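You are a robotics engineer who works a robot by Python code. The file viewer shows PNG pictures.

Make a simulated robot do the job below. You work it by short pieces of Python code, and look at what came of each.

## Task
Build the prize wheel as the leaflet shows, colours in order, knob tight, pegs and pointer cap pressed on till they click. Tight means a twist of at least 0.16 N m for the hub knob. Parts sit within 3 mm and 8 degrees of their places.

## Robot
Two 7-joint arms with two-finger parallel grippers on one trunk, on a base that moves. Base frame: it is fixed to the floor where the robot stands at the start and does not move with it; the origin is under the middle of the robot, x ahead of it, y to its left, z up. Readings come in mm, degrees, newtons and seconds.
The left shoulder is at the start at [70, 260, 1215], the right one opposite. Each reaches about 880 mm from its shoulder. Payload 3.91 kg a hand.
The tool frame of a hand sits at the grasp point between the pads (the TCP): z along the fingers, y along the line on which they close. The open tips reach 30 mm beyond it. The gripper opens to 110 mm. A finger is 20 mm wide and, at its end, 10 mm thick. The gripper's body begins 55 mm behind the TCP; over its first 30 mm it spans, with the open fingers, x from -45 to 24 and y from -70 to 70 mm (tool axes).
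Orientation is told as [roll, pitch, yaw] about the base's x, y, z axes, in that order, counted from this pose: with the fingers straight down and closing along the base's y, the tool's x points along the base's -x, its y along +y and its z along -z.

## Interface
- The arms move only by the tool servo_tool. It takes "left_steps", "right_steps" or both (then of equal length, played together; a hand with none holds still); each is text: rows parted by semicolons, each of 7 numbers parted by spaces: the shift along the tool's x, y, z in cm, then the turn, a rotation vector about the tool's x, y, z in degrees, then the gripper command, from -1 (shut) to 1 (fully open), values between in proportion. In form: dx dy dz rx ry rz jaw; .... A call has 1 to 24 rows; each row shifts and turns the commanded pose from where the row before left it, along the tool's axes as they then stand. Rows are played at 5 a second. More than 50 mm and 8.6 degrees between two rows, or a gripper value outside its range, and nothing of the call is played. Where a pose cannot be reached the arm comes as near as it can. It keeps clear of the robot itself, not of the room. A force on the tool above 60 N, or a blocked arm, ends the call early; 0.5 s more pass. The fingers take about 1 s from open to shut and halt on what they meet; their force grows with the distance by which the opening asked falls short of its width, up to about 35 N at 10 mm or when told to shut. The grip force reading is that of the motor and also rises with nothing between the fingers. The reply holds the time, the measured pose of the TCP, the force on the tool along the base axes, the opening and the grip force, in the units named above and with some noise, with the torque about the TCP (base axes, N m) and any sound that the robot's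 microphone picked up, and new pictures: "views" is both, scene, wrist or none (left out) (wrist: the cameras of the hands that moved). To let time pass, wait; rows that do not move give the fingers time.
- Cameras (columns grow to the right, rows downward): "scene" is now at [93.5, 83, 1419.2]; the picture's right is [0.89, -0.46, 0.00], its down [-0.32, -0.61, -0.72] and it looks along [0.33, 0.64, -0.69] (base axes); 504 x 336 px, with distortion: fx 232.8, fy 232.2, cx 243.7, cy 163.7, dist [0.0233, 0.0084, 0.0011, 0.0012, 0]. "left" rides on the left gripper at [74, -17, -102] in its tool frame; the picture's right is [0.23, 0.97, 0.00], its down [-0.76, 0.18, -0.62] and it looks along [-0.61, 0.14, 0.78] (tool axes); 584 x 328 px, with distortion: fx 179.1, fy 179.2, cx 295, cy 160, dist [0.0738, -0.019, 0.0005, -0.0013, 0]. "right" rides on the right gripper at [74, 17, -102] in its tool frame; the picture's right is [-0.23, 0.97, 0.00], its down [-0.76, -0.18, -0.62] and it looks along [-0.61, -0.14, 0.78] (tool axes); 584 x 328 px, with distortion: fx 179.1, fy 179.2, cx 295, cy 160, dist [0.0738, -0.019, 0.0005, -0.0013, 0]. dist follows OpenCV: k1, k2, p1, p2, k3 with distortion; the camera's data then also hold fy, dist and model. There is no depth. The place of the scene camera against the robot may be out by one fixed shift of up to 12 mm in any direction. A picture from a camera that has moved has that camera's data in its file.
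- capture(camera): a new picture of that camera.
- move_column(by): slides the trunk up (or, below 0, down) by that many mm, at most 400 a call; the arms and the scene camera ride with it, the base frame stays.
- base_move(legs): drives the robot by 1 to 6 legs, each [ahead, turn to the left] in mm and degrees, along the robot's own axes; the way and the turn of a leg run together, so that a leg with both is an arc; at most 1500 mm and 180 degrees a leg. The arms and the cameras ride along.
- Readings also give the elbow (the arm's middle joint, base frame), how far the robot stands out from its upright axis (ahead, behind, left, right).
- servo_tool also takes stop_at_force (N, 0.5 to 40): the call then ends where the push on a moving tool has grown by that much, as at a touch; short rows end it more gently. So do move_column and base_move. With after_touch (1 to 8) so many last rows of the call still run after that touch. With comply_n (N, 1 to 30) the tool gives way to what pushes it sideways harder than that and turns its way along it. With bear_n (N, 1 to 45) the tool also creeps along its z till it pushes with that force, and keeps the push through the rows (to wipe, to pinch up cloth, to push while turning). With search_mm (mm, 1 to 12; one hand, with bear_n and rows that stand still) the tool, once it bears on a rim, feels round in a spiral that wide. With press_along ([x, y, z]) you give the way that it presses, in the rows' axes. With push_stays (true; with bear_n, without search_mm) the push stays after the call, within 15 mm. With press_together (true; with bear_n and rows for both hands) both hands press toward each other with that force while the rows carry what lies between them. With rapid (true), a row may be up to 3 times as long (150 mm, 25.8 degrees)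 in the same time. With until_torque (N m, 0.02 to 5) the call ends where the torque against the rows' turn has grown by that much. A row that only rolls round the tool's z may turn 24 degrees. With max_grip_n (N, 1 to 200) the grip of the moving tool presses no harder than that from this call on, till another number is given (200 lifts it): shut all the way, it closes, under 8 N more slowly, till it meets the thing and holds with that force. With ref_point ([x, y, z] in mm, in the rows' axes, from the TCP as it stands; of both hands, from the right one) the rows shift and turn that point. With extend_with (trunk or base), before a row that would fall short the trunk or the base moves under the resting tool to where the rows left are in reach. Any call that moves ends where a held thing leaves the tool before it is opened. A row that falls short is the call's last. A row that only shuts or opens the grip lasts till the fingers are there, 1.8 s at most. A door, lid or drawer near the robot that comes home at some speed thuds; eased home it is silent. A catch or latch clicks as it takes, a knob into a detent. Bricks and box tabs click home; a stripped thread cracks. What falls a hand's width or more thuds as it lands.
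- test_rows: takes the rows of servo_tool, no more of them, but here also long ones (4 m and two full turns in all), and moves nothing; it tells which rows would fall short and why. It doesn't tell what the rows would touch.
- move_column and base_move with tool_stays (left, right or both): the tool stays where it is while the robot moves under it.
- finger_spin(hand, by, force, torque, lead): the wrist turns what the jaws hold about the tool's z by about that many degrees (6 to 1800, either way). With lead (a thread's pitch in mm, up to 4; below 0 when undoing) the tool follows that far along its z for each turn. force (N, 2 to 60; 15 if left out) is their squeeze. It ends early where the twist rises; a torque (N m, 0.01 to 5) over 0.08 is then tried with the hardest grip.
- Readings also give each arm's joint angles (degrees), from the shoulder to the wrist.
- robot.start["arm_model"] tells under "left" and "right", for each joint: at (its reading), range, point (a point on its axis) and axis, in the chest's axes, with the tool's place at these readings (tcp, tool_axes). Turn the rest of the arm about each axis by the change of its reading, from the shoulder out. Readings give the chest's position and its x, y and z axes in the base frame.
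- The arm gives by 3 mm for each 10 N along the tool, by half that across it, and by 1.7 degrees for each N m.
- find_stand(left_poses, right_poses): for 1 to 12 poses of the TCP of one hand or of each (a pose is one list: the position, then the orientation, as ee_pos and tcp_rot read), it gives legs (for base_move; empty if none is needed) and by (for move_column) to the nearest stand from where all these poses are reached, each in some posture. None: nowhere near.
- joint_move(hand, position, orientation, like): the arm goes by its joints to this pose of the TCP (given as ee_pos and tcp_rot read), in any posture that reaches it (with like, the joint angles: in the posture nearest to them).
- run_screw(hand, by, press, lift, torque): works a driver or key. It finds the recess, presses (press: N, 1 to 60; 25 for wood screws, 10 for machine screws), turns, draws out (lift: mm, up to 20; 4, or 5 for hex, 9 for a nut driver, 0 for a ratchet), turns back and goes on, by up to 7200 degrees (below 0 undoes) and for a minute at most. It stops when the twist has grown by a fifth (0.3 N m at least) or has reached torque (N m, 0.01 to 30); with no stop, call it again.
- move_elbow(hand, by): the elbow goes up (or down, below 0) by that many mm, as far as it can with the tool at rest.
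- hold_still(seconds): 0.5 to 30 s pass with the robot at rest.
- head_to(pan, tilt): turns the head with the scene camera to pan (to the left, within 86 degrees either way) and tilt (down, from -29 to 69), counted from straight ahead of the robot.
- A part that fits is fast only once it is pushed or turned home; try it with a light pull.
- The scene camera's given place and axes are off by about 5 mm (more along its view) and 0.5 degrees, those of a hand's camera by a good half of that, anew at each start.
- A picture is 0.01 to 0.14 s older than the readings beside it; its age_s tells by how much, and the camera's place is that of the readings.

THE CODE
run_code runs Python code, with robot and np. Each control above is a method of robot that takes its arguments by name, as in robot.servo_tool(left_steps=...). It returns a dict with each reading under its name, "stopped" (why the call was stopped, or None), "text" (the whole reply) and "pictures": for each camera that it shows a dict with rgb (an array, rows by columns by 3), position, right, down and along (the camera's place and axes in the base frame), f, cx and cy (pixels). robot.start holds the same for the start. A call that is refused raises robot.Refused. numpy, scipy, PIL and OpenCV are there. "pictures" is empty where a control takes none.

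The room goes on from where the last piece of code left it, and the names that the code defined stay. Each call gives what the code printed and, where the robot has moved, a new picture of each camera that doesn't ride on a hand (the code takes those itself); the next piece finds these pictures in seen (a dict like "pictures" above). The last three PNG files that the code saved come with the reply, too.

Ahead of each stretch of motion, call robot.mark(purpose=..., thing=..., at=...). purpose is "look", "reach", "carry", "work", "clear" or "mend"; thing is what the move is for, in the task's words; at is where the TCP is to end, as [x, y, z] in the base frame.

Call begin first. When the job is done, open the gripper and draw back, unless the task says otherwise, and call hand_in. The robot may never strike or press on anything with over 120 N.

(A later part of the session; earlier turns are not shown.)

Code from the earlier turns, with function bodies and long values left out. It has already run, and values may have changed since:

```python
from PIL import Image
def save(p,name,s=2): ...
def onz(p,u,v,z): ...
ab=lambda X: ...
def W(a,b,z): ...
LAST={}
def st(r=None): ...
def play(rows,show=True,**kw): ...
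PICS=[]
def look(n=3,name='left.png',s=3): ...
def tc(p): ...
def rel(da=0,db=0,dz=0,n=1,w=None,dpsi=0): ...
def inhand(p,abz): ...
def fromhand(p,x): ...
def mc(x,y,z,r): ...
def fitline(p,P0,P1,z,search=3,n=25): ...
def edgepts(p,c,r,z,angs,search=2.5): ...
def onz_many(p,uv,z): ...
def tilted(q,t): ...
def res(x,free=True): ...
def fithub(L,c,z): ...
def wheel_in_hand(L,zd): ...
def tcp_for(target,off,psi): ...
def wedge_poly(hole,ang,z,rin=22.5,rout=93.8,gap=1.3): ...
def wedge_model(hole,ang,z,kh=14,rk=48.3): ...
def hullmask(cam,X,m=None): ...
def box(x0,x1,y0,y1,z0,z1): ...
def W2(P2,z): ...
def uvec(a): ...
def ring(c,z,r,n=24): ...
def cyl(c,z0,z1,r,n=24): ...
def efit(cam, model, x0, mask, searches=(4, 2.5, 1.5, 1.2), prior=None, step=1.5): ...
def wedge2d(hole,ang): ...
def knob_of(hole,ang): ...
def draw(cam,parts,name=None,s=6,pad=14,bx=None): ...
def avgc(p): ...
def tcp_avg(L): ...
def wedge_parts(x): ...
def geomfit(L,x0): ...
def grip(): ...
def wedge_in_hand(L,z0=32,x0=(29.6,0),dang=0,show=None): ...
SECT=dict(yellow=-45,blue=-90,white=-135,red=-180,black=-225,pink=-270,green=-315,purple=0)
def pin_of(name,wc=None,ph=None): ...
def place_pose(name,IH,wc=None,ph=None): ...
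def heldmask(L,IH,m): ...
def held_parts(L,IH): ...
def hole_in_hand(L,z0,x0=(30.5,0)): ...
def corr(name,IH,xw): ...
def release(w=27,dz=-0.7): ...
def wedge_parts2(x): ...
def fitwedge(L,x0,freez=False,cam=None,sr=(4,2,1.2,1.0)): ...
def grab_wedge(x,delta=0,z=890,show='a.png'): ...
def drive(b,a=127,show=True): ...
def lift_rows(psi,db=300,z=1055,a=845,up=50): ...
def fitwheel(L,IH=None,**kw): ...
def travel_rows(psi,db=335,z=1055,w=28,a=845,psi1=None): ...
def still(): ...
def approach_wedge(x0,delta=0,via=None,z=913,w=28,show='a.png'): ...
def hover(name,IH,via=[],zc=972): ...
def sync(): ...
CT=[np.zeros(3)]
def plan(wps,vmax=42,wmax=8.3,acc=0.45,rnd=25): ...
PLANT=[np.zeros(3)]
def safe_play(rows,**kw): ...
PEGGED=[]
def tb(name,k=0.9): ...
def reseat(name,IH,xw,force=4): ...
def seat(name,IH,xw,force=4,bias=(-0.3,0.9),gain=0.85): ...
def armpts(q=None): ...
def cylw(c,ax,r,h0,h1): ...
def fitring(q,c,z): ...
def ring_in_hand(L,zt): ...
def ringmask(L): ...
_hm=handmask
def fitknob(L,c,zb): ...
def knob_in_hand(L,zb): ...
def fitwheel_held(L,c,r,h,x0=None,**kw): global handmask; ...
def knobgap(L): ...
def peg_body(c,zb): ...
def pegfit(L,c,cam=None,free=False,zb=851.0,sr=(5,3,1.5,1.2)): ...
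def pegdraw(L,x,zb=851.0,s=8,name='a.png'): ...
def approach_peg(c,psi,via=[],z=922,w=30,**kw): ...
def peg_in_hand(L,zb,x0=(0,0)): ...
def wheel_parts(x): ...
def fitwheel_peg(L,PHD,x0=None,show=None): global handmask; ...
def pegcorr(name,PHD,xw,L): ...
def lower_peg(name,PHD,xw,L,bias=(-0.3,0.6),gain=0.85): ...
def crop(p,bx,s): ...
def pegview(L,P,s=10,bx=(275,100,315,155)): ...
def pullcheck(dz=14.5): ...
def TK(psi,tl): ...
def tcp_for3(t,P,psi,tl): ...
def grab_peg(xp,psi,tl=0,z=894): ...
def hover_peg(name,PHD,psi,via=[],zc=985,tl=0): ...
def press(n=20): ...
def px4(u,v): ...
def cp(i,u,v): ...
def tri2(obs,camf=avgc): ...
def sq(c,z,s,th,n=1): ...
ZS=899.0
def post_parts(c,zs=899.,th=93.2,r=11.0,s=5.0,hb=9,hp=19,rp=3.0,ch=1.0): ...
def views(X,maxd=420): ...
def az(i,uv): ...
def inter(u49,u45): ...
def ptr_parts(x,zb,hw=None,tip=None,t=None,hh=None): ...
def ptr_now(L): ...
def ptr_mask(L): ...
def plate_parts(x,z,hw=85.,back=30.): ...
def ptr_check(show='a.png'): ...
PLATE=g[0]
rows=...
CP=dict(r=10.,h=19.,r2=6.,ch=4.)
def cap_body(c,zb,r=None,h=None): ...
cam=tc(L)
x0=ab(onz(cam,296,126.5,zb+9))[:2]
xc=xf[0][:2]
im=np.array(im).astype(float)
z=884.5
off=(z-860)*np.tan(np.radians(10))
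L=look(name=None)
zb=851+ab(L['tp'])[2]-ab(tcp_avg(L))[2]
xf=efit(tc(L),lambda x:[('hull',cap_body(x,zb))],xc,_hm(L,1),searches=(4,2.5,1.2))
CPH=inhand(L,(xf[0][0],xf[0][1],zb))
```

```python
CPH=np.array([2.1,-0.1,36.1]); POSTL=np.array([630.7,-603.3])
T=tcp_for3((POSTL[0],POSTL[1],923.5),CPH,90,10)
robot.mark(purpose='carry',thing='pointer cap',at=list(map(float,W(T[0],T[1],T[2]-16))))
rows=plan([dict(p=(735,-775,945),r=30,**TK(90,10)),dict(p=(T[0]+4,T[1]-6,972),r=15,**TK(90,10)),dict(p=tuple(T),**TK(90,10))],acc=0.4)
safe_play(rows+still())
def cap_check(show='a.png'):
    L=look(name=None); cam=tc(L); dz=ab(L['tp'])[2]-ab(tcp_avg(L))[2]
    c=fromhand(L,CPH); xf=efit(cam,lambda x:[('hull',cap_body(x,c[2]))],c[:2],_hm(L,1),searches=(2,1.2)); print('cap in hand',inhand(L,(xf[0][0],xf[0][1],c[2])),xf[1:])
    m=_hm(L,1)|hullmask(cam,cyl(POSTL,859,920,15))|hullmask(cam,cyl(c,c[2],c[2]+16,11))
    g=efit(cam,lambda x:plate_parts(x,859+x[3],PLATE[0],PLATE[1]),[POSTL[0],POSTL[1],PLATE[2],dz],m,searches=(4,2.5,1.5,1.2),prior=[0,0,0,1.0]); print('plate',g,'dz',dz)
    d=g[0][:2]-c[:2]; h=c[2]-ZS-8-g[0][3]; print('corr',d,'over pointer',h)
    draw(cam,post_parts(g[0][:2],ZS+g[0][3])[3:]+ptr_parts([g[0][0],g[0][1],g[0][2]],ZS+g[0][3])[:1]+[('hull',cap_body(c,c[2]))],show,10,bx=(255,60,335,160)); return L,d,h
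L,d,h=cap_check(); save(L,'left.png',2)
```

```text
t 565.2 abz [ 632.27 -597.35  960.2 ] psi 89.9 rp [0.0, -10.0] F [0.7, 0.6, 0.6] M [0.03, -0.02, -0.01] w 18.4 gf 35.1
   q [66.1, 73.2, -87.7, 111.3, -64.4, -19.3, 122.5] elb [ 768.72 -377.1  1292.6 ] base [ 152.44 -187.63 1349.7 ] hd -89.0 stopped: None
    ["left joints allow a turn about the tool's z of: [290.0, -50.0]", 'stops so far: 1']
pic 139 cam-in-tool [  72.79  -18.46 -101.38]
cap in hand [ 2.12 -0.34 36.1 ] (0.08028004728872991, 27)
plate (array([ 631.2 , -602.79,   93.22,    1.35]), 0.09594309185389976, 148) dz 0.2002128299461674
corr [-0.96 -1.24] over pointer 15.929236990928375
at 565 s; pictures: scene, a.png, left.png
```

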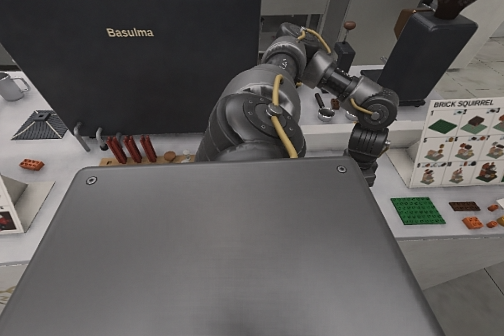

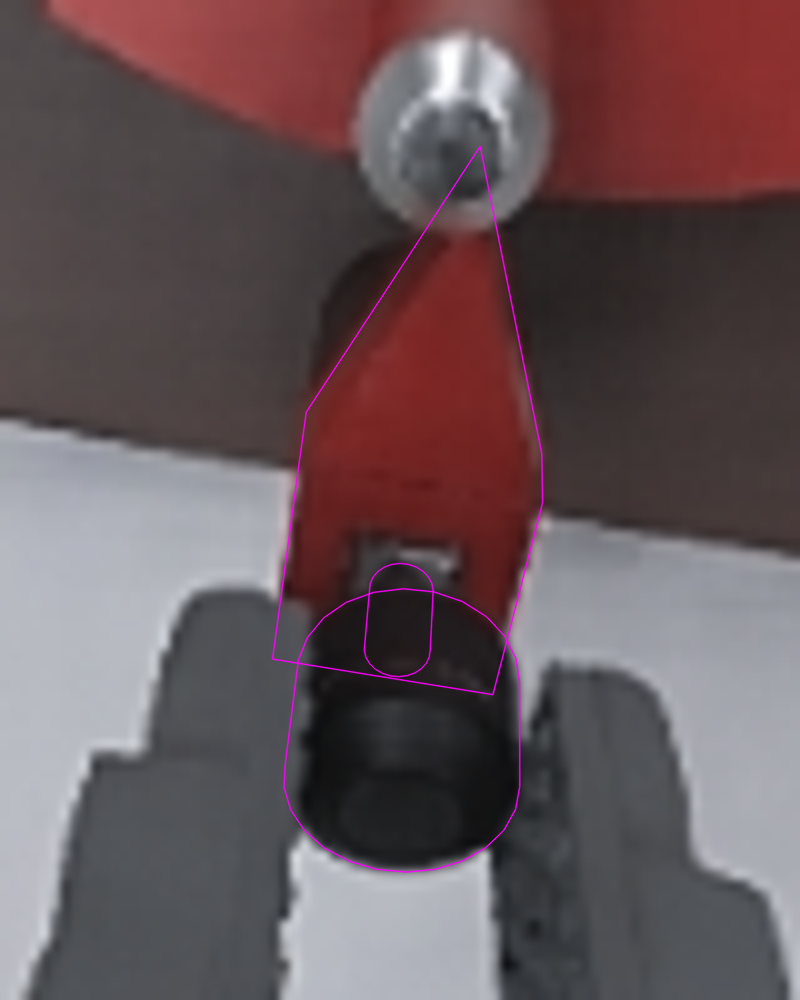

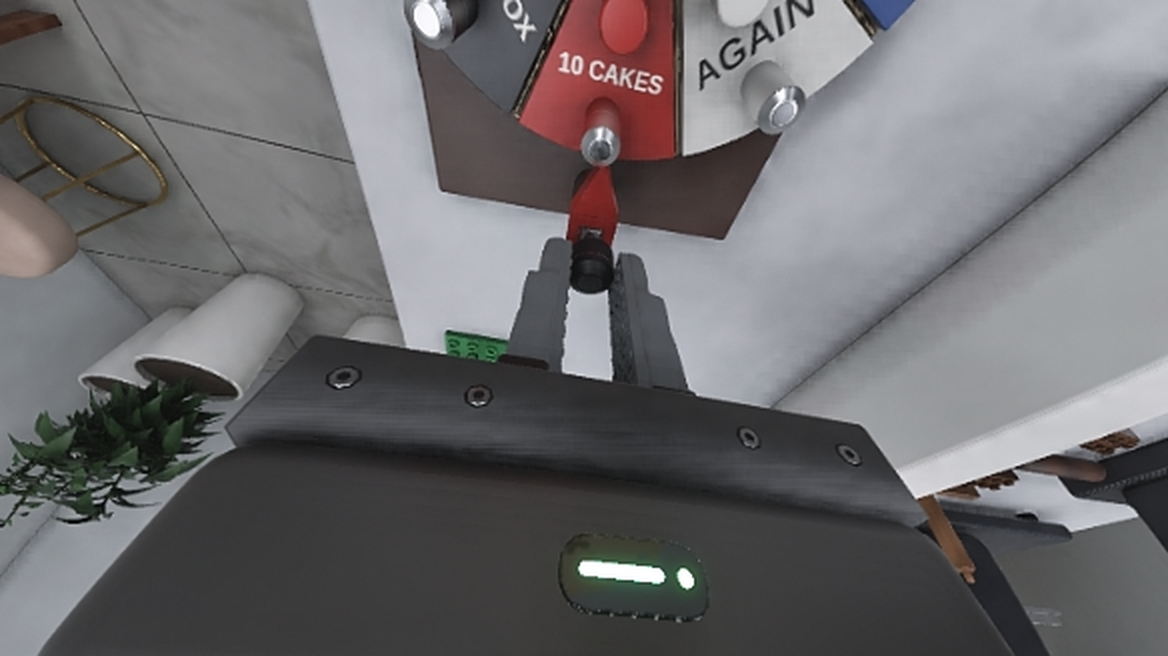

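```python
r=play(rel(-0.7,-1.0,-1,1)+rel(0,0,-(h+1),5),stop_at_force=4)
L,d,h=cap_check()
```

```text
t 566.5 abz [ 631.34 -598.56  954.9 ] psi 89.9 rp [-0.1, -10.0] F [-0.6, -1.0, 0.7] M [0.02, -0.01, -0.01] w 18.4 gf 35.0
   q [65.5, 72.8, -87.6, 110.4, -63.8, -19.4, 121.9] elb [ 766.12 -376.96 1292.7 ] base [ 152.52 -187.36 1349.6 ] hd -89.0 stopped: stopped in row 4 (left hand): the force on the tool changed by as much as was asked; the commanded pose now lies on the row's line, as far along as the tool got
    ["left joints allow a turn about the tool's z of: [290.0, -50.0]", 'stops so far: 1', "stopped in row 4 (left hand): the force on the tool changed by as much as was asked; the commanded pose now lies on the row's line, as far along as the tool got"]
pic 140 cam-in-tool [  71.    -17.67 -102.76]
cap in hand [ 2.17 -0.3  36.09] (0.1012313153685606, 26)
plate (array([ 629.76, -602.6 ,   93.26,    0.44]), 0.0970985146759743, 152) dz -0.6352537576777877
corr [-1.41  0.16] over pointer 11.54763619268777
at 567 s; pictures: scene, a.png
```

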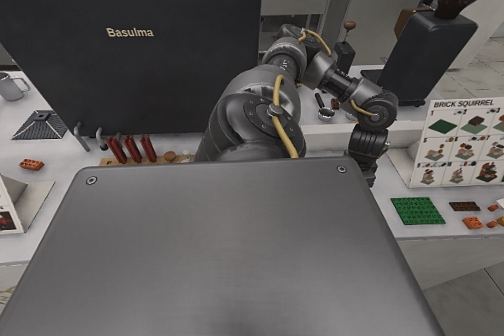

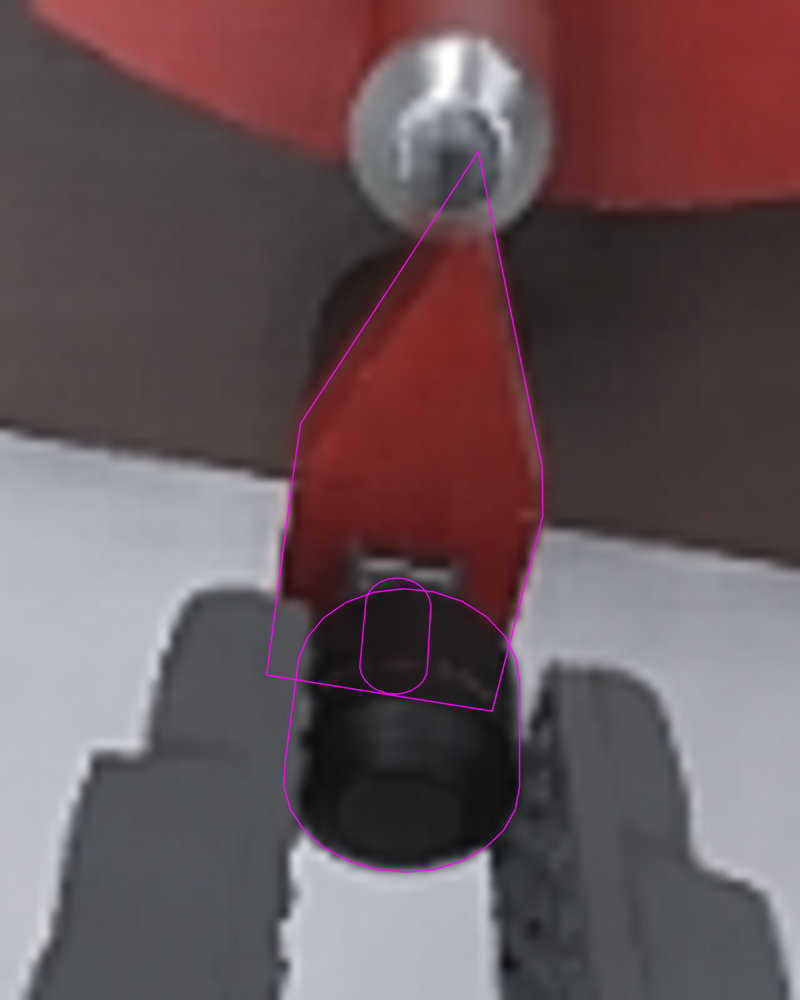

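```python
r=play(rel(-1.1,0.1,0,1)+rel(0,0,-12.5,4),stop_at_force=4)
L,d,h=cap_check()
```

```text
t 568.1 abz [ 629.94 -597.28  948.  ] psi 89.9 rp [0.0, -10.0] F [-0.8, -0.1, 1.5] M [0.0, 0.0, -0.03] w 18.4 gf 34.8
   q [64.4, 72.4, -87.8, 110.0, -62.6, -20.0, 121.4] elb [ 770.08 -376.45 1290.3 ] base [ 152.33 -187.23 1349.7 ] hd -89.0 stopped: stopped in row 5 (left hand): the force on the tool changed by as much as was asked; the commanded pose now lies on the row's line, as far along as the tool got
    ["left joints allow a turn about the tool's z of: [290.0, -50.0]", 'stops so far: 1', "stopped in row 5 (left hand): the force on the tool changed by as much as was asked; the commanded pose now lies on the row's line, as far along as the tool got"]
pic 141 cam-in-tool [  72.81  -17.63 -103.31]
cap in hand [ 2.16 -0.21 36.09] (0.06482507573955298, 26)
plate (array([ 629.6 , -602.17,   93.25,    1.11]), 0.09830077964509194, 153) dz -0.7497871700536507
corr [-0.23 -0.69] over pointer 3.9753193038333112
at 568 s; pictures: scene, a.png
```

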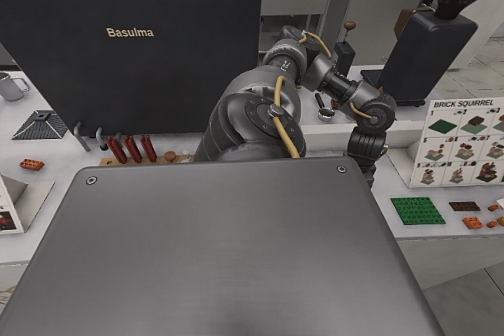

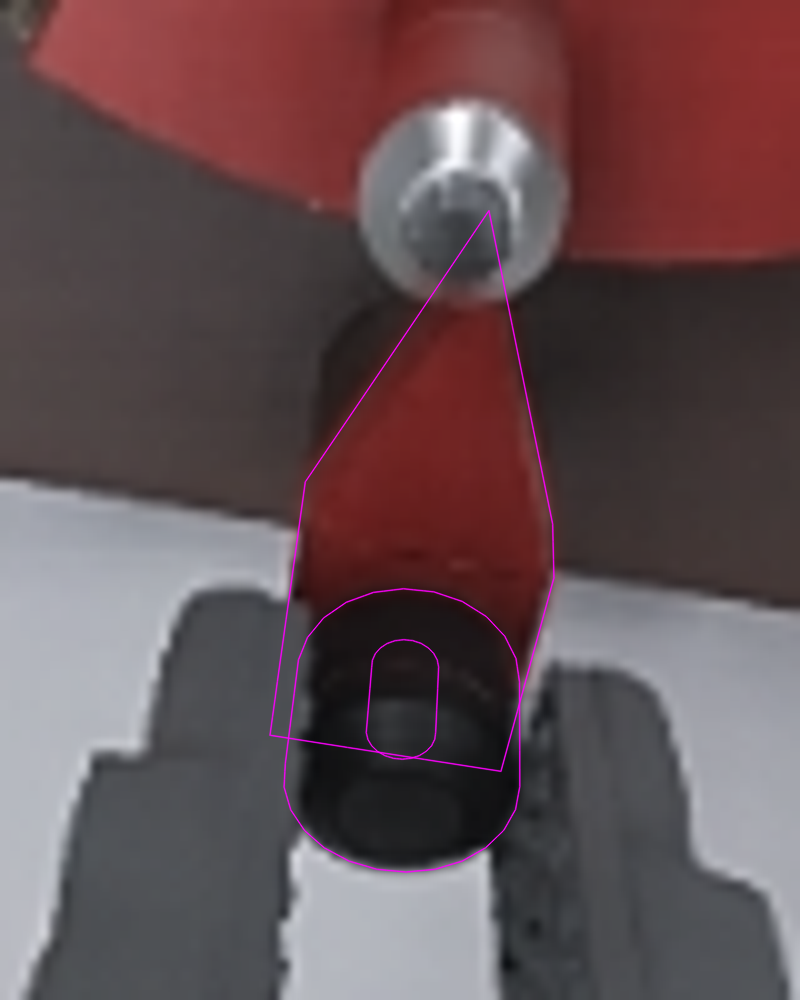

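```python
robot.mark(purpose='work',thing='pointer cap (press till it clicks)',at=list(map(float,W(629.9,-597.3,944))))
r=press(); L,d,h=cap_check()
```

```text
t 569.5 abz [ 630.72 -597.65  946.3 ] psi 90.0 rp [0.3, -10.4] F [-0.3, 3.0, 21.8] M [0.07, -0.1, 0.02] w 18.4 gf 34.9
   q [63.9, 72.4, -87.7, 109.7, -61.8, -20.5, 121.1] elb [ 766.08 -377.09 1286.7 ] base [ 150.26 -185.99 1350.6 ] hd -89.0 stopped: None
    ["left joints allow a turn about the tool's z of: [290.0, -50.0]", 'heard: snap', 'stops so far: 1']
pic 142 cam-in-tool [  74.37  -17.57 -103.62]
cap in hand [ 2.2  -0.19 36.08] (0.06108099497595593, 27)
plate (array([ 631.12, -602.85,   93.17,    0.72]), 0.09371847412767542, 154) dz -0.7615255025581291
corr [ 0.31 -0.75] over pointer 2.697587793986405
at 570 s; pictures: scene, a.png
```

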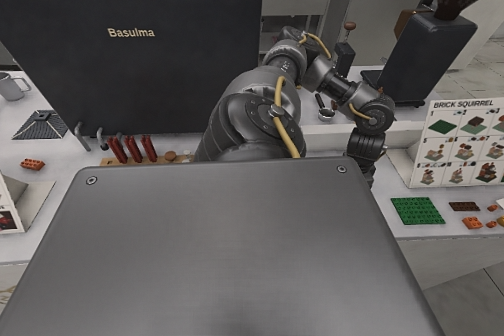

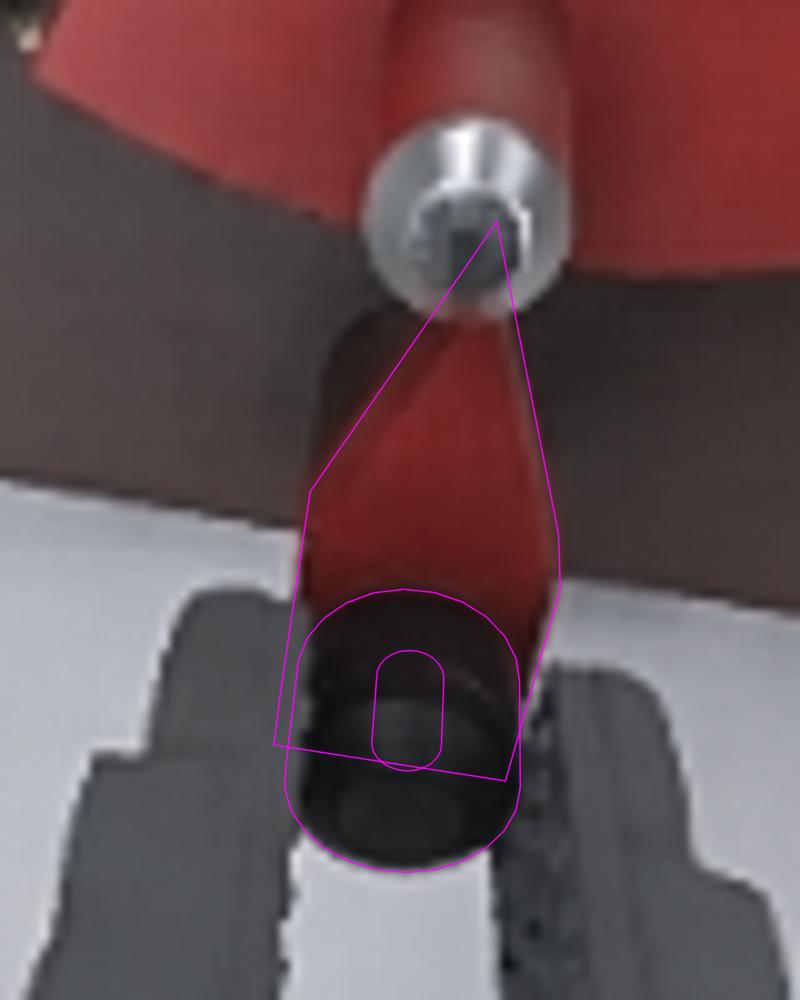

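```python
r=pullcheck(11.8); L,d,h=cap_check()
```

```text
t 571.1 abz [ 631.09 -597.09  949.5 ] psi 90.0 rp [0.1, -10.0] F [-0.5, -0.4, -0.6] M [0.01, 0.0, 0.01] w 18.4 gf 34.5
   q [64.3, 72.6, -87.3, 110.2, -63.0, -20.0, 121.5] elb [ 766.31 -376.28 1288.4 ] base [ 152.45 -186.02 1349.7 ] hd -89.0 stopped: None
    ["left joints allow a turn about the tool's z of: [290.0, -50.0]", 'heard: pop', 'stops so far: 1']
mean F [-0.55, -0.09, -1.0]
pic 143 cam-in-tool [  73.17  -18.24 -103.  ]
cap in hand [ 2.16 -0.14 36.09] (0.08220172308788655, 27)
plate (array([ 630.93, -602.25,   93.3 ,    0.54]), 0.09896059093571259, 153) dz -0.564473577084982
corr [-0.12 -0.95] over pointer 6.043782226931967
at 571 s; pictures: scene, a.png
```

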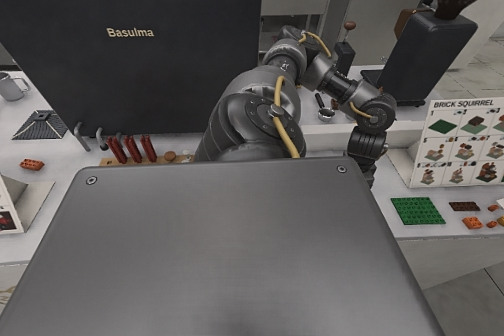

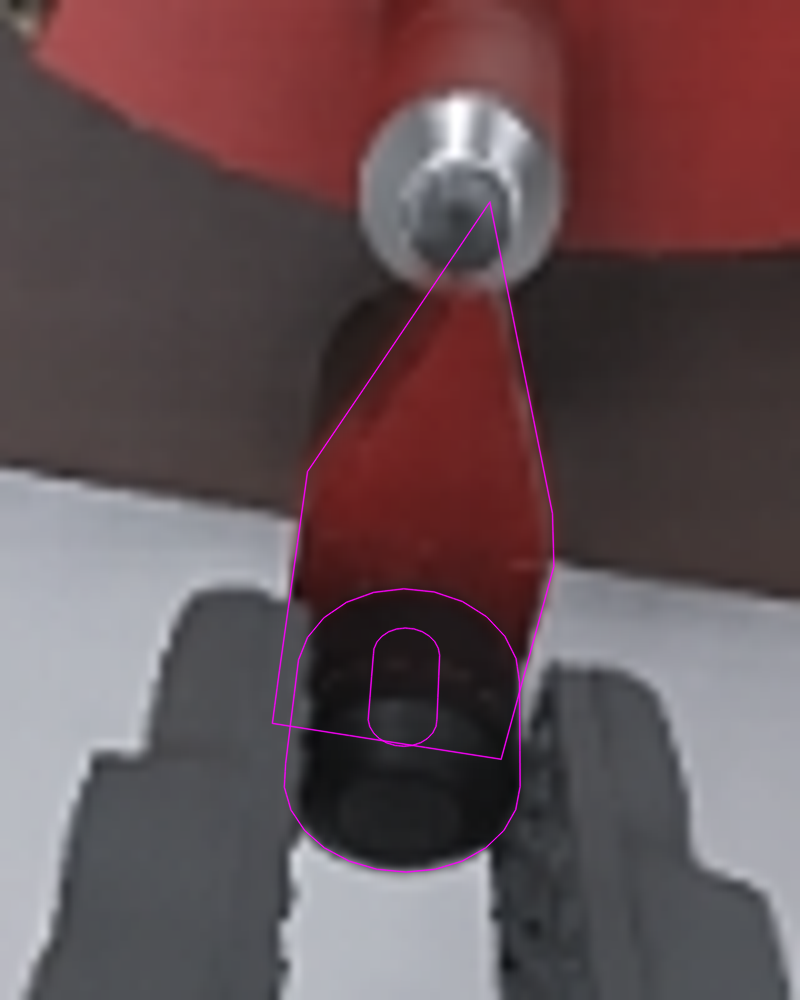

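```python
robot.mark(purpose='mend',thing='pointer cap',at=list(map(float,W(630.7,-597.6,946))))
r=play(rel(0,0,6.5,2)+still()); L,d,h=cap_check()
```

```text
t 571.9 abz [ 631.09 -598.93  955.7 ] psi 90.0 rp [0.1, -10.0] F [1.1, -0.2, -0.6] M [-0.02, 0.01, 0.02] w 18.4 gf 34.9
   q [65.0, 72.8, -86.8, 110.8, -64.1, -19.7, 122.1] elb [ 765.61 -378.51 1292.4 ] base [ 152.7  -186.45 1349.6 ] hd -89.0 stopped: None
    ["left joints allow a turn about the tool's z of: [290.0, -50.0]", 'stops so far: 1']
pic 144 cam-in-tool [  72.53  -18.53 -103.7 ]
cap in hand [ 2.21 -0.12 36.08] (0.10197378943866771, 27)
plate (array([ 631.13, -603.24,   93.3 ,    0.43]), 0.09648668787426198, 151) dz -0.964473577085073
corr [ 0.08 -0.11] over pointer 12.352774540981747
at 572 s; pictures: scene, a.png
```

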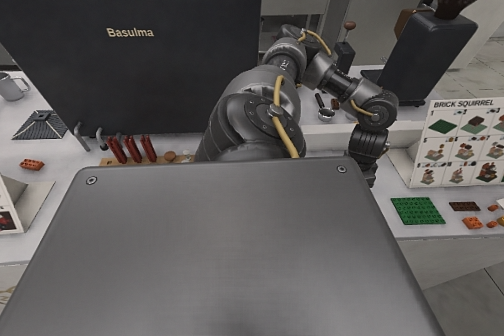

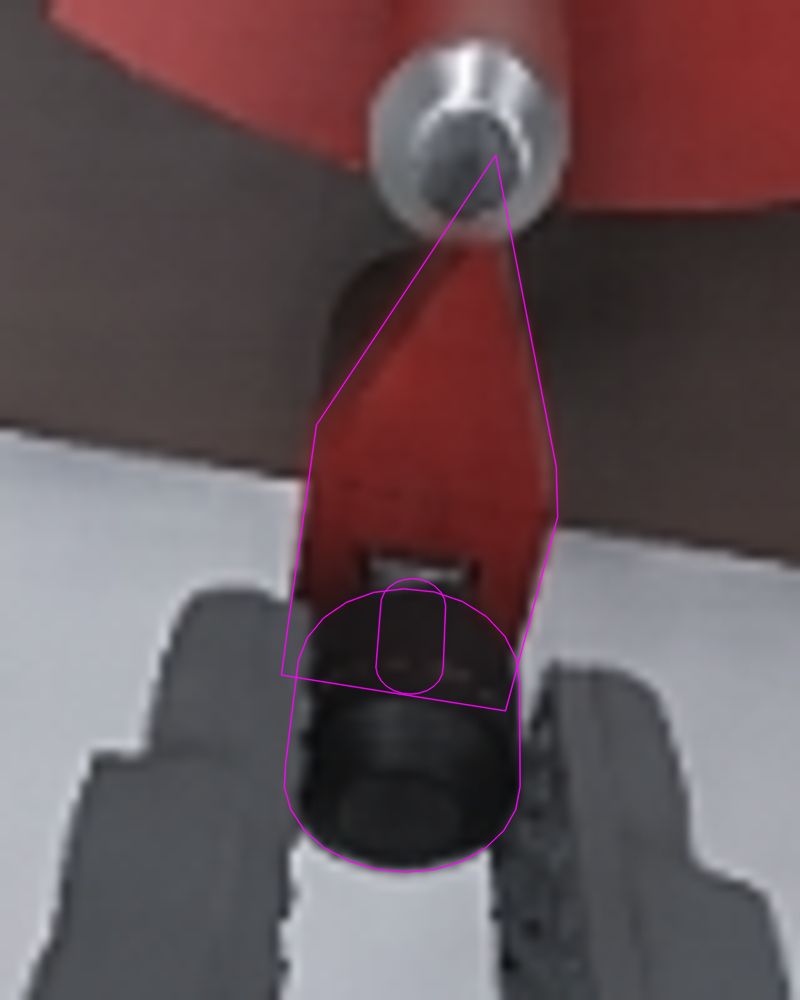

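```python
r=play(rel(0,0.4,-10.5,4),stop_at_force=4)
L,d,h=cap_check()
```

```text
t 573.5 abz [ 632.06 -597.58  947.7 ] psi 90.0 rp [0.1, -10.0] F [-0.4, 0.2, 0.3] M [-0.01, -0.02, -0.02] w 18.4 gf 35.0
   q [63.8, 72.5, -87.1, 110.1, -62.8, -20.2, 121.4] elb [ 768.22 -375.2  1287.1 ] base [ 152.78 -186.4  1349.6 ] hd -89.0 stopped: stopped in row 4 (left hand): the force on the tool changed by as much as was asked; the commanded pose now lies on the row's line, as far along as the tool got
    ["left joints allow a turn about the tool's z of: [290.0, -50.0]", 'stops so far: 1', "stopped in row 4 (left hand): the force on the tool changed by as much as was asked; the commanded pose now lies on the row's line, as far along as the tool got"]
pic 145 cam-in-tool [  73.47  -18.62 -102.75]
cap in hand [ 2.16 -0.17 36.09] (0.08696137504362852, 27)
plate (array([ 631.97, -602.82,   93.28,    0.89]), 0.09795118136383385, 152) dz -0.41447357708511845
corr [-0.05 -1.04] over pointer 3.892066565104535
at 573 s; pictures: scene, a.png
```

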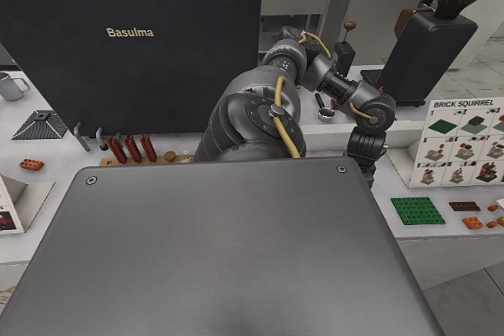

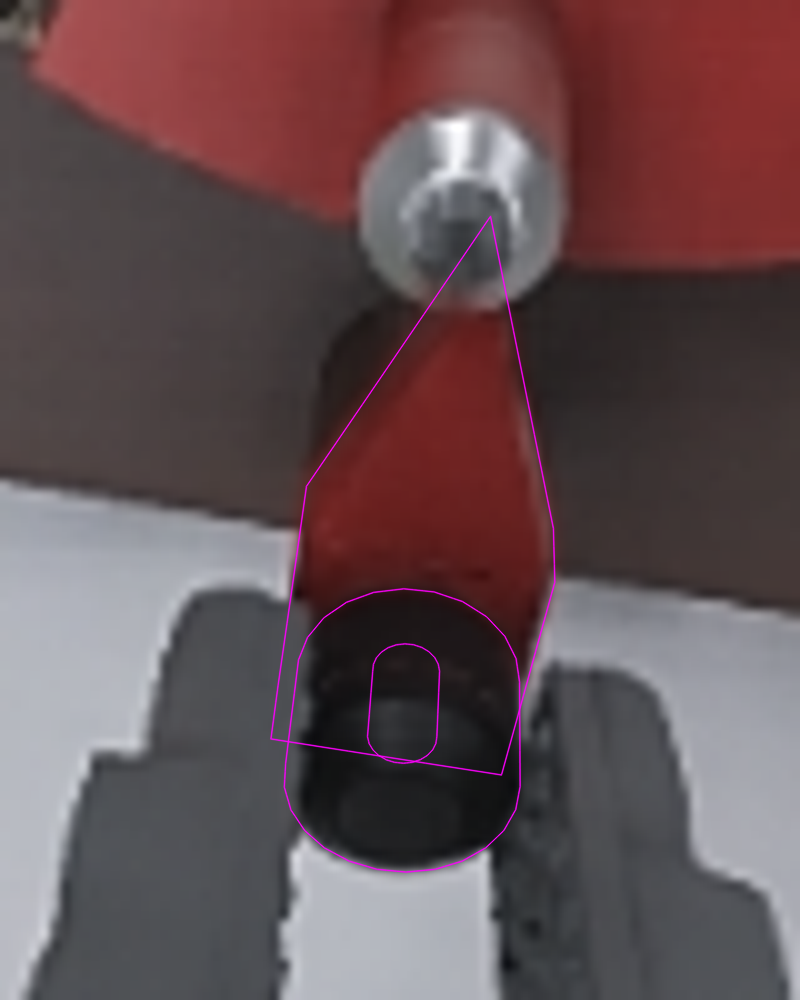

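```python
robot.mark(purpose='work',thing='pointer cap (press till it clicks)',at=list(map(float,W(631.5,-597.6,946))))
r=press(24); F=LAST['left_contact_force'][2]
if 'snap' in r['text']:
    r=play(rel(0,0,F/3.0,3)+still()*2); print('mean F',LAST['left_mean force']); L,d,h=cap_check()
```

```text
t 574.8 abz [ 629.45 -597.44  946.2 ] psi 90.0 rp [0.3, -10.7] F [0.1, 4.1, 24.8] M [0.04, -0.1, 0.05] w 18.4 gf 34.9
   q [63.1, 72.5, -87.0, 109.8, -61.6, -20.8, 120.8] elb [ 766.35 -374.53 1286.9 ] base [ 150.69 -183.91 1349.7 ] hd -89.0 stopped: None
    ["left joints allow a turn about the tool's z of: [290.0, -50.0]", 'heard: snap', 'stops so far: 1']
t 576.0 abz [ 629.36 -597.49  946.3 ] psi 90.1 rp [0.4, -10.6] F [2.1, 3.0, 6.9] M [-0.05, -0.07, 0.03] w 18.4 gf 35.1
   q [63.1, 72.5, -86.8, 110.3, -62.2, -21.1, 121.5] elb [ 766.35 -374.53 1286.9 ] base [ 152.18 -185.94 1349.2 ] hd -89.0 stopped: None
    ["left joints allow a turn about the tool's z of: [290.0, -50.0]", 'stops so far: 1']
mean F [1.74, 2.25, 6.78]
pic 146 cam-in-tool [  73.79  -17.3  -102.54]
cap in hand [ 2.16 -0.24 36.09] (0.08035130445879365, 26)
plate (array([ 629.88, -602.79,   93.21,    0.78]), 0.09397499484932247, 155) dz -0.28604687553161057
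corr [ 0.35 -0.72] over pointer 2.653489486094146
at 576 s; pictures: scene, a.png
```

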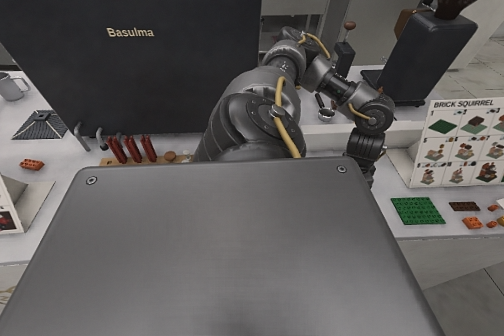

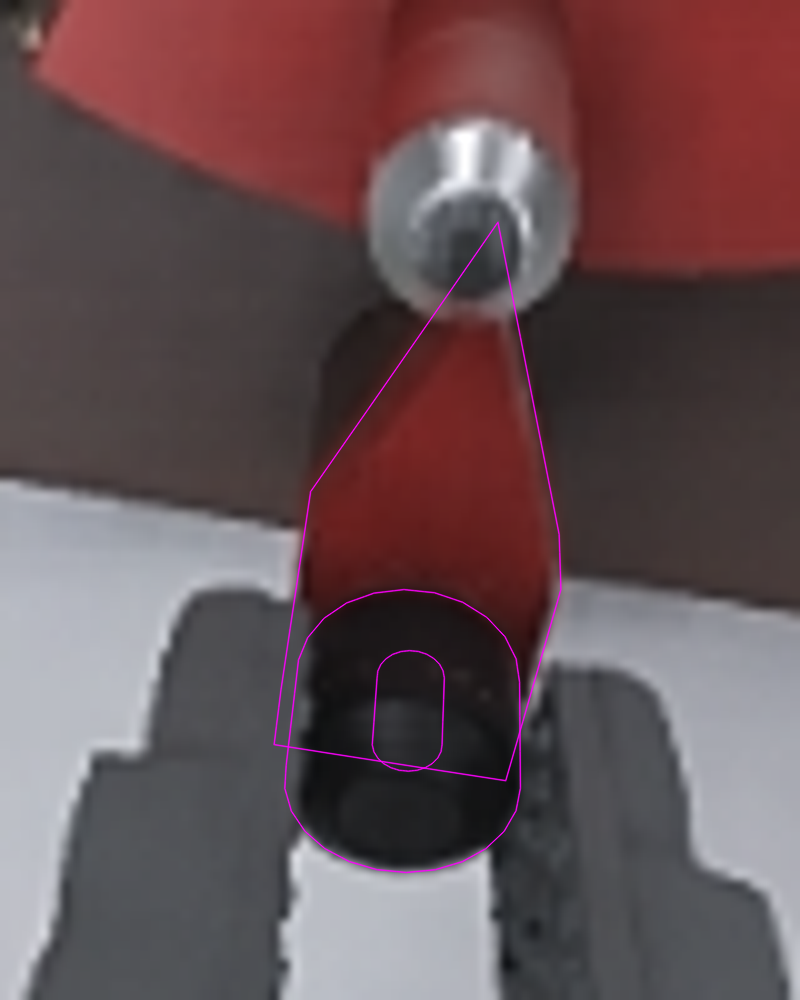

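```python
r=play(rel(0.5,0,3.6,3)+still()*3); print('mean F',LAST['left_mean force']); L,d,h=cap_check()
```

```text
t 577.3 abz [ 629.55 -597.62  946.3 ] psi 90.0 rp [0.3, -10.3] F [0.2, -2.8, -5.5] M [-0.07, -0.04, 0.02] w 18.4 gf 34.9
   q [63.2, 72.6, -86.7, 110.4, -62.4, -20.8, 121.5] elb [ 766.35 -374.53 1286.9 ] base [ 152.33 -188.04 1351.  ] hd -89.0 stopped: None
    ["left joints allow a turn about the tool's z of: [290.0, -50.0]", 'stops so far: 1']
mean F [1.19, -1.42, -4.91]
pic 147 cam-in-tool [  73.31  -17.11 -102.14]
cap in hand [ 2.13 -0.26 36.09] (0.040999051310382166, 26)
plate (array([ 630.05, -602.77,   93.14,    0.76]), 0.09897611996513402, 153) dz -0.13202133919958214
corr [ 0.41 -0.76] over pointer 2.650529989997078
at 577 s; pictures: scene, a.png
```

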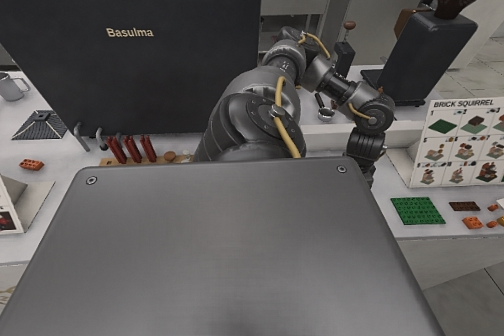

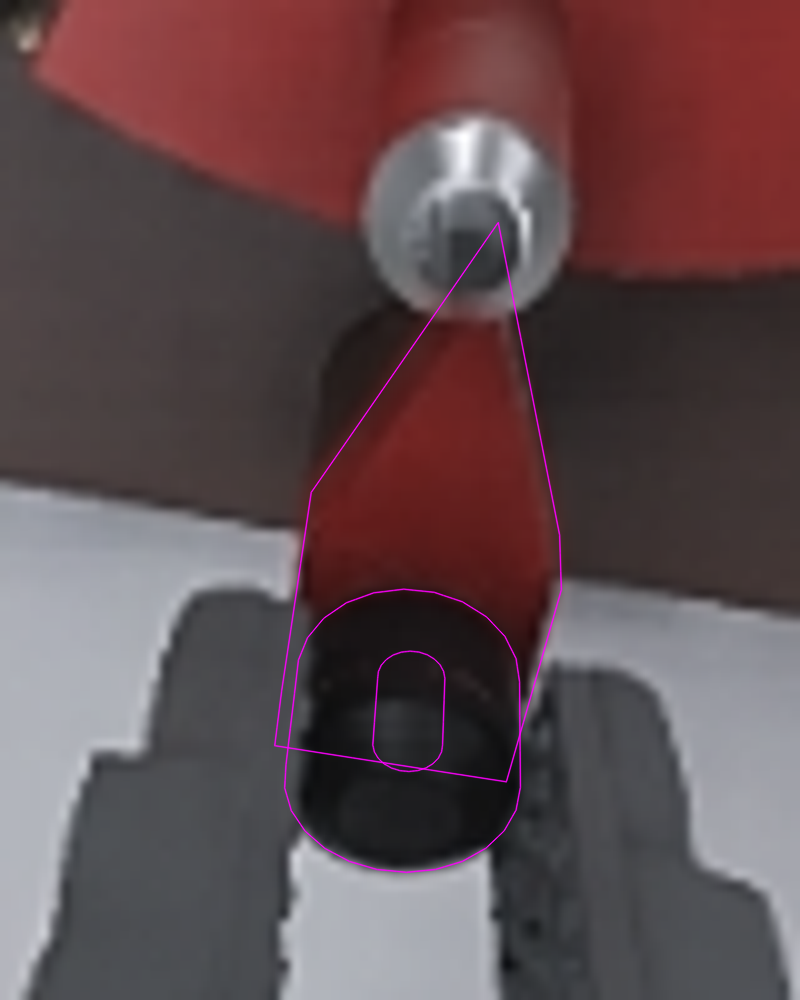

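```python
robot.mark(purpose='clear',thing='pointer cap',at=list(map(float,W(590,-455,1050))))
r=play(rel(0,0,-1.8,1)+rel(0,0,0,1,w=36))
assert LAST['left_grip_width']>26 and 'pop' not in r['text']
rows=plan([dict(p=(629.5,-592,985),r=20,**TK(90,10)),dict(p=(590,-455,1050),psi=90,w=60)],acc=0.4)
safe_play(rows+[np.r_[0,0,0,0,0,0,rows[-1][6]]]); L=look(n=6,name='left.png',s=2)
crop(L,(220,0,420,200),5).save('a.png')
```

```text
t 578.2 abz [ 631.07 -596.65  946.2 ] psi 90.1 rp [0.2, -9.9] F [-0.1, -0.4, 0.0] M [0.01, -0.02, -0.01] w 35.8 gf 0.1
   q [63.3, 72.3, -86.7, 109.9, -63.0, -20.4, 121.5] elb [ 769.37 -377.65 1285.8 ] base [ 154.18 -186.65 1350.8 ] hd -89.0 stopped: None
    ["left joints allow a turn about the tool's z of: [290.0, -50.0]", 'stops so far: 1']
t 581.6 abz [ 589.87 -454.69 1049.6 ] psi 89.7 rp [0.1, 0.0] F [0.4, 0.2, 0.7] M [-0.01, 0.02, -0.01] w 60.2 gf 0.0
   q [128.1, 77.4, -146.3, 143.8, -72.3, -10.3, 149.7] elb [ 779.93 -339.56 1393.1 ] base [ 153.91 -186.57 1351.3 ] hd -89.0 stopped: None
    ["left joints allow a turn about the tool's z of: [0.0, 0.0]", 'stops so far: 1']
pic 148 cam-in-tool [  72.47  -16.87 -104.03]
at 582 s; pictures: scene, left.png, a.png
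```

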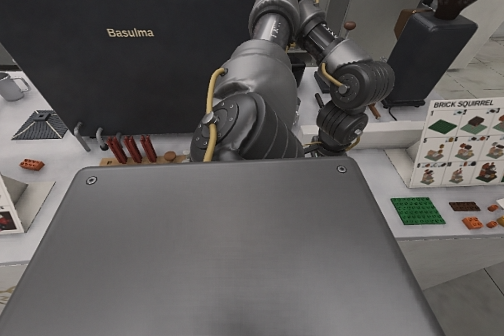

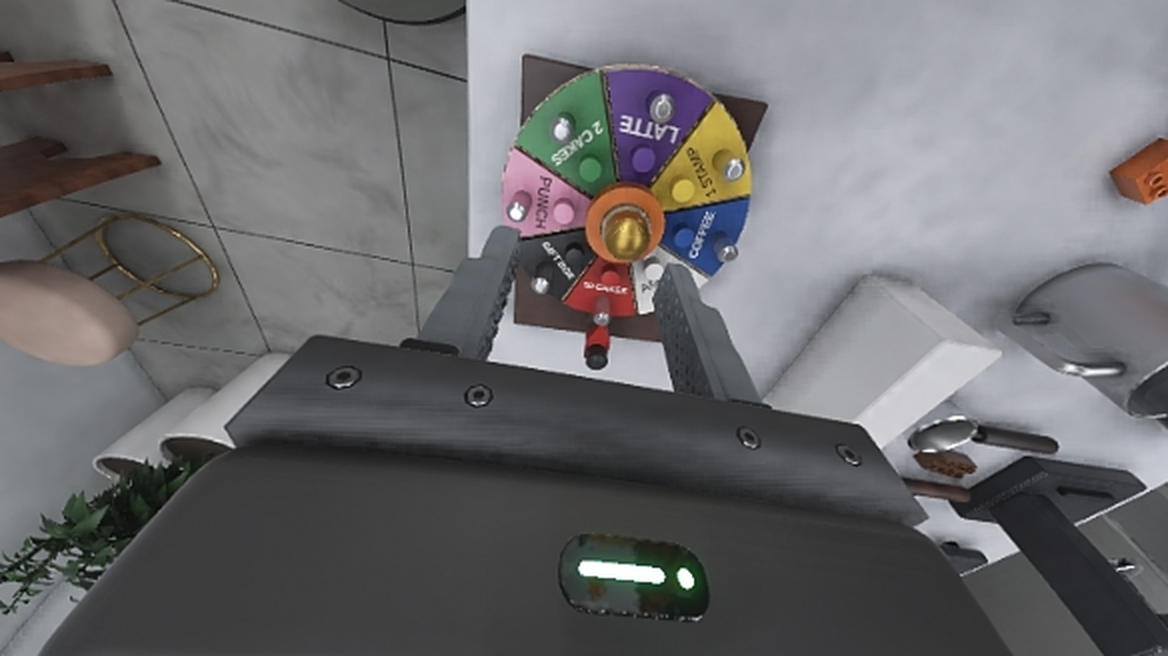

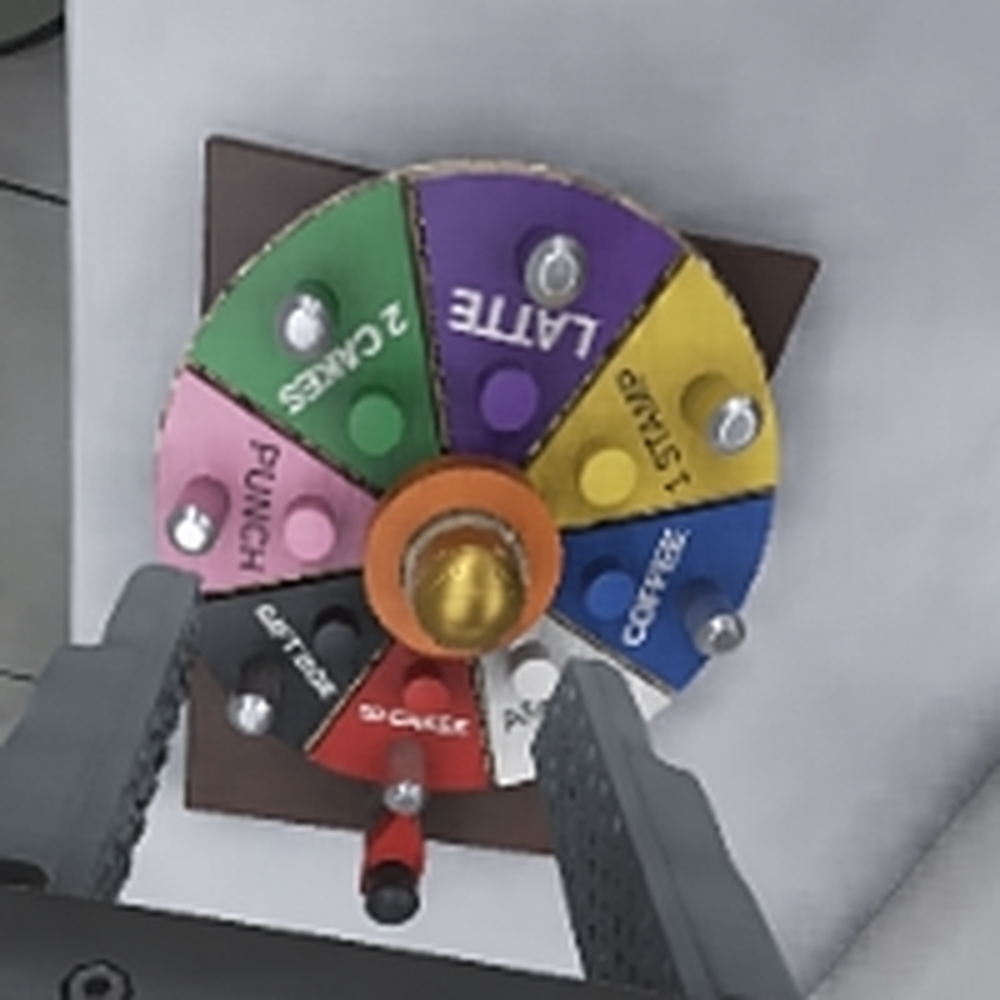

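```python
xw=fitwheel_peg(L,None,x0=[623,-482,91.5,884.5]); cam=tc(L)
parts=[]
for n in SECT:
    c=pin_of(n,xw[:2],xw[2])[0]; parts.append(('hull',peg_body(c,xw[3]+6.7)))
pc=xw[:2]+np.array([7.0,-121.5]); dz=xw[3]-884.3
parts+=ptr_parts([pc[0],pc[1],93.2],ZS+dz)[:1]+[('hull',cap_body(pc,908+dz))]
draw(cam,parts,'a.png',6,bx=(240,20,390,195))
crop(PICS[117],(190,0,300,60),8).save('b.png')
print(len(PEGGED),PEGGED)
```

```text
wheel [ 622.49 -482.12   91.07  883.86] e 0.17 n 457
8 ['blue', 'white', 'red', 'purple', 'yellow', 'green', 'pink', 'black']
at 582 s; pictures: a.png, b.png
```

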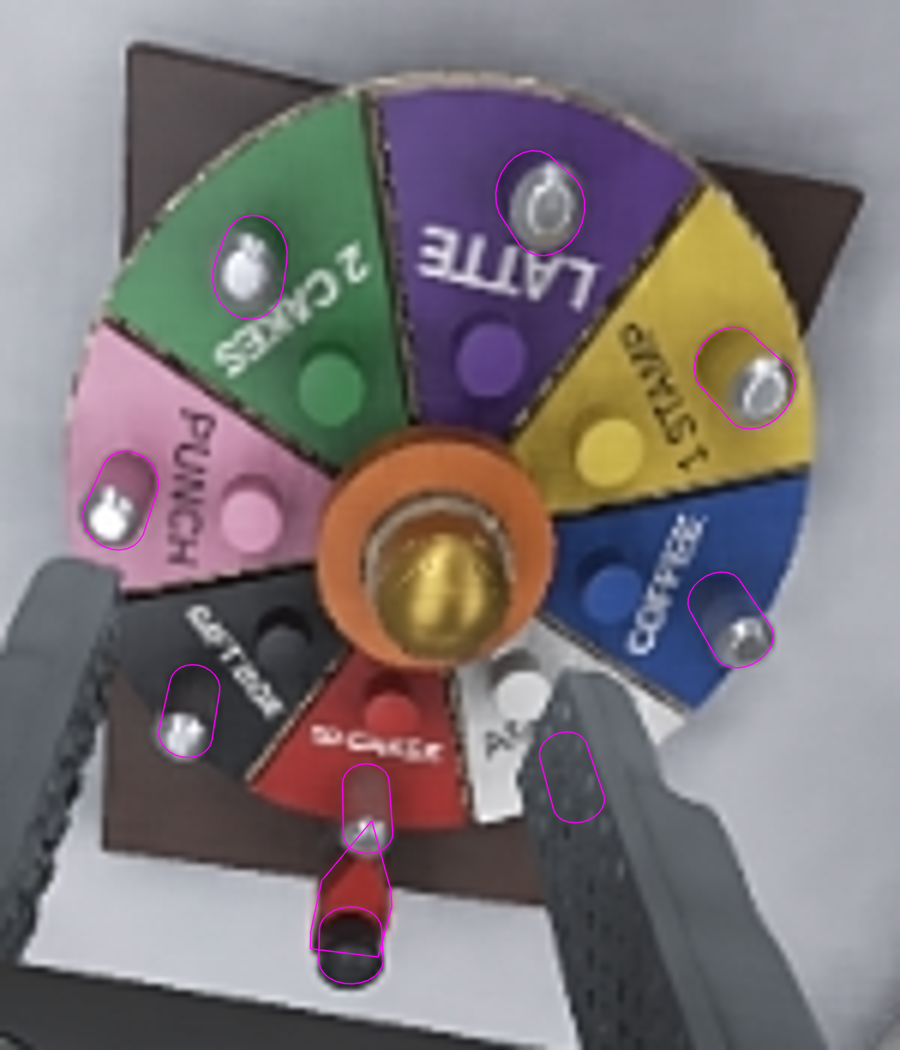

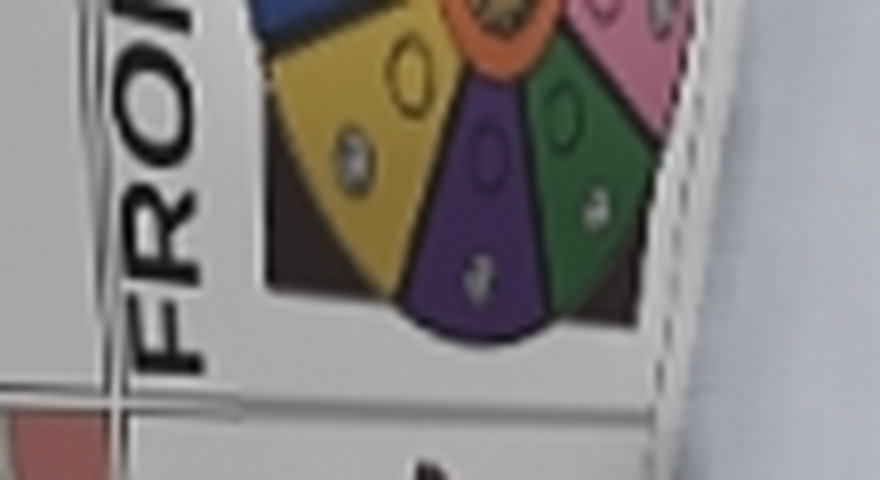

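Request:
hand_in()

```text
Handed in.
```

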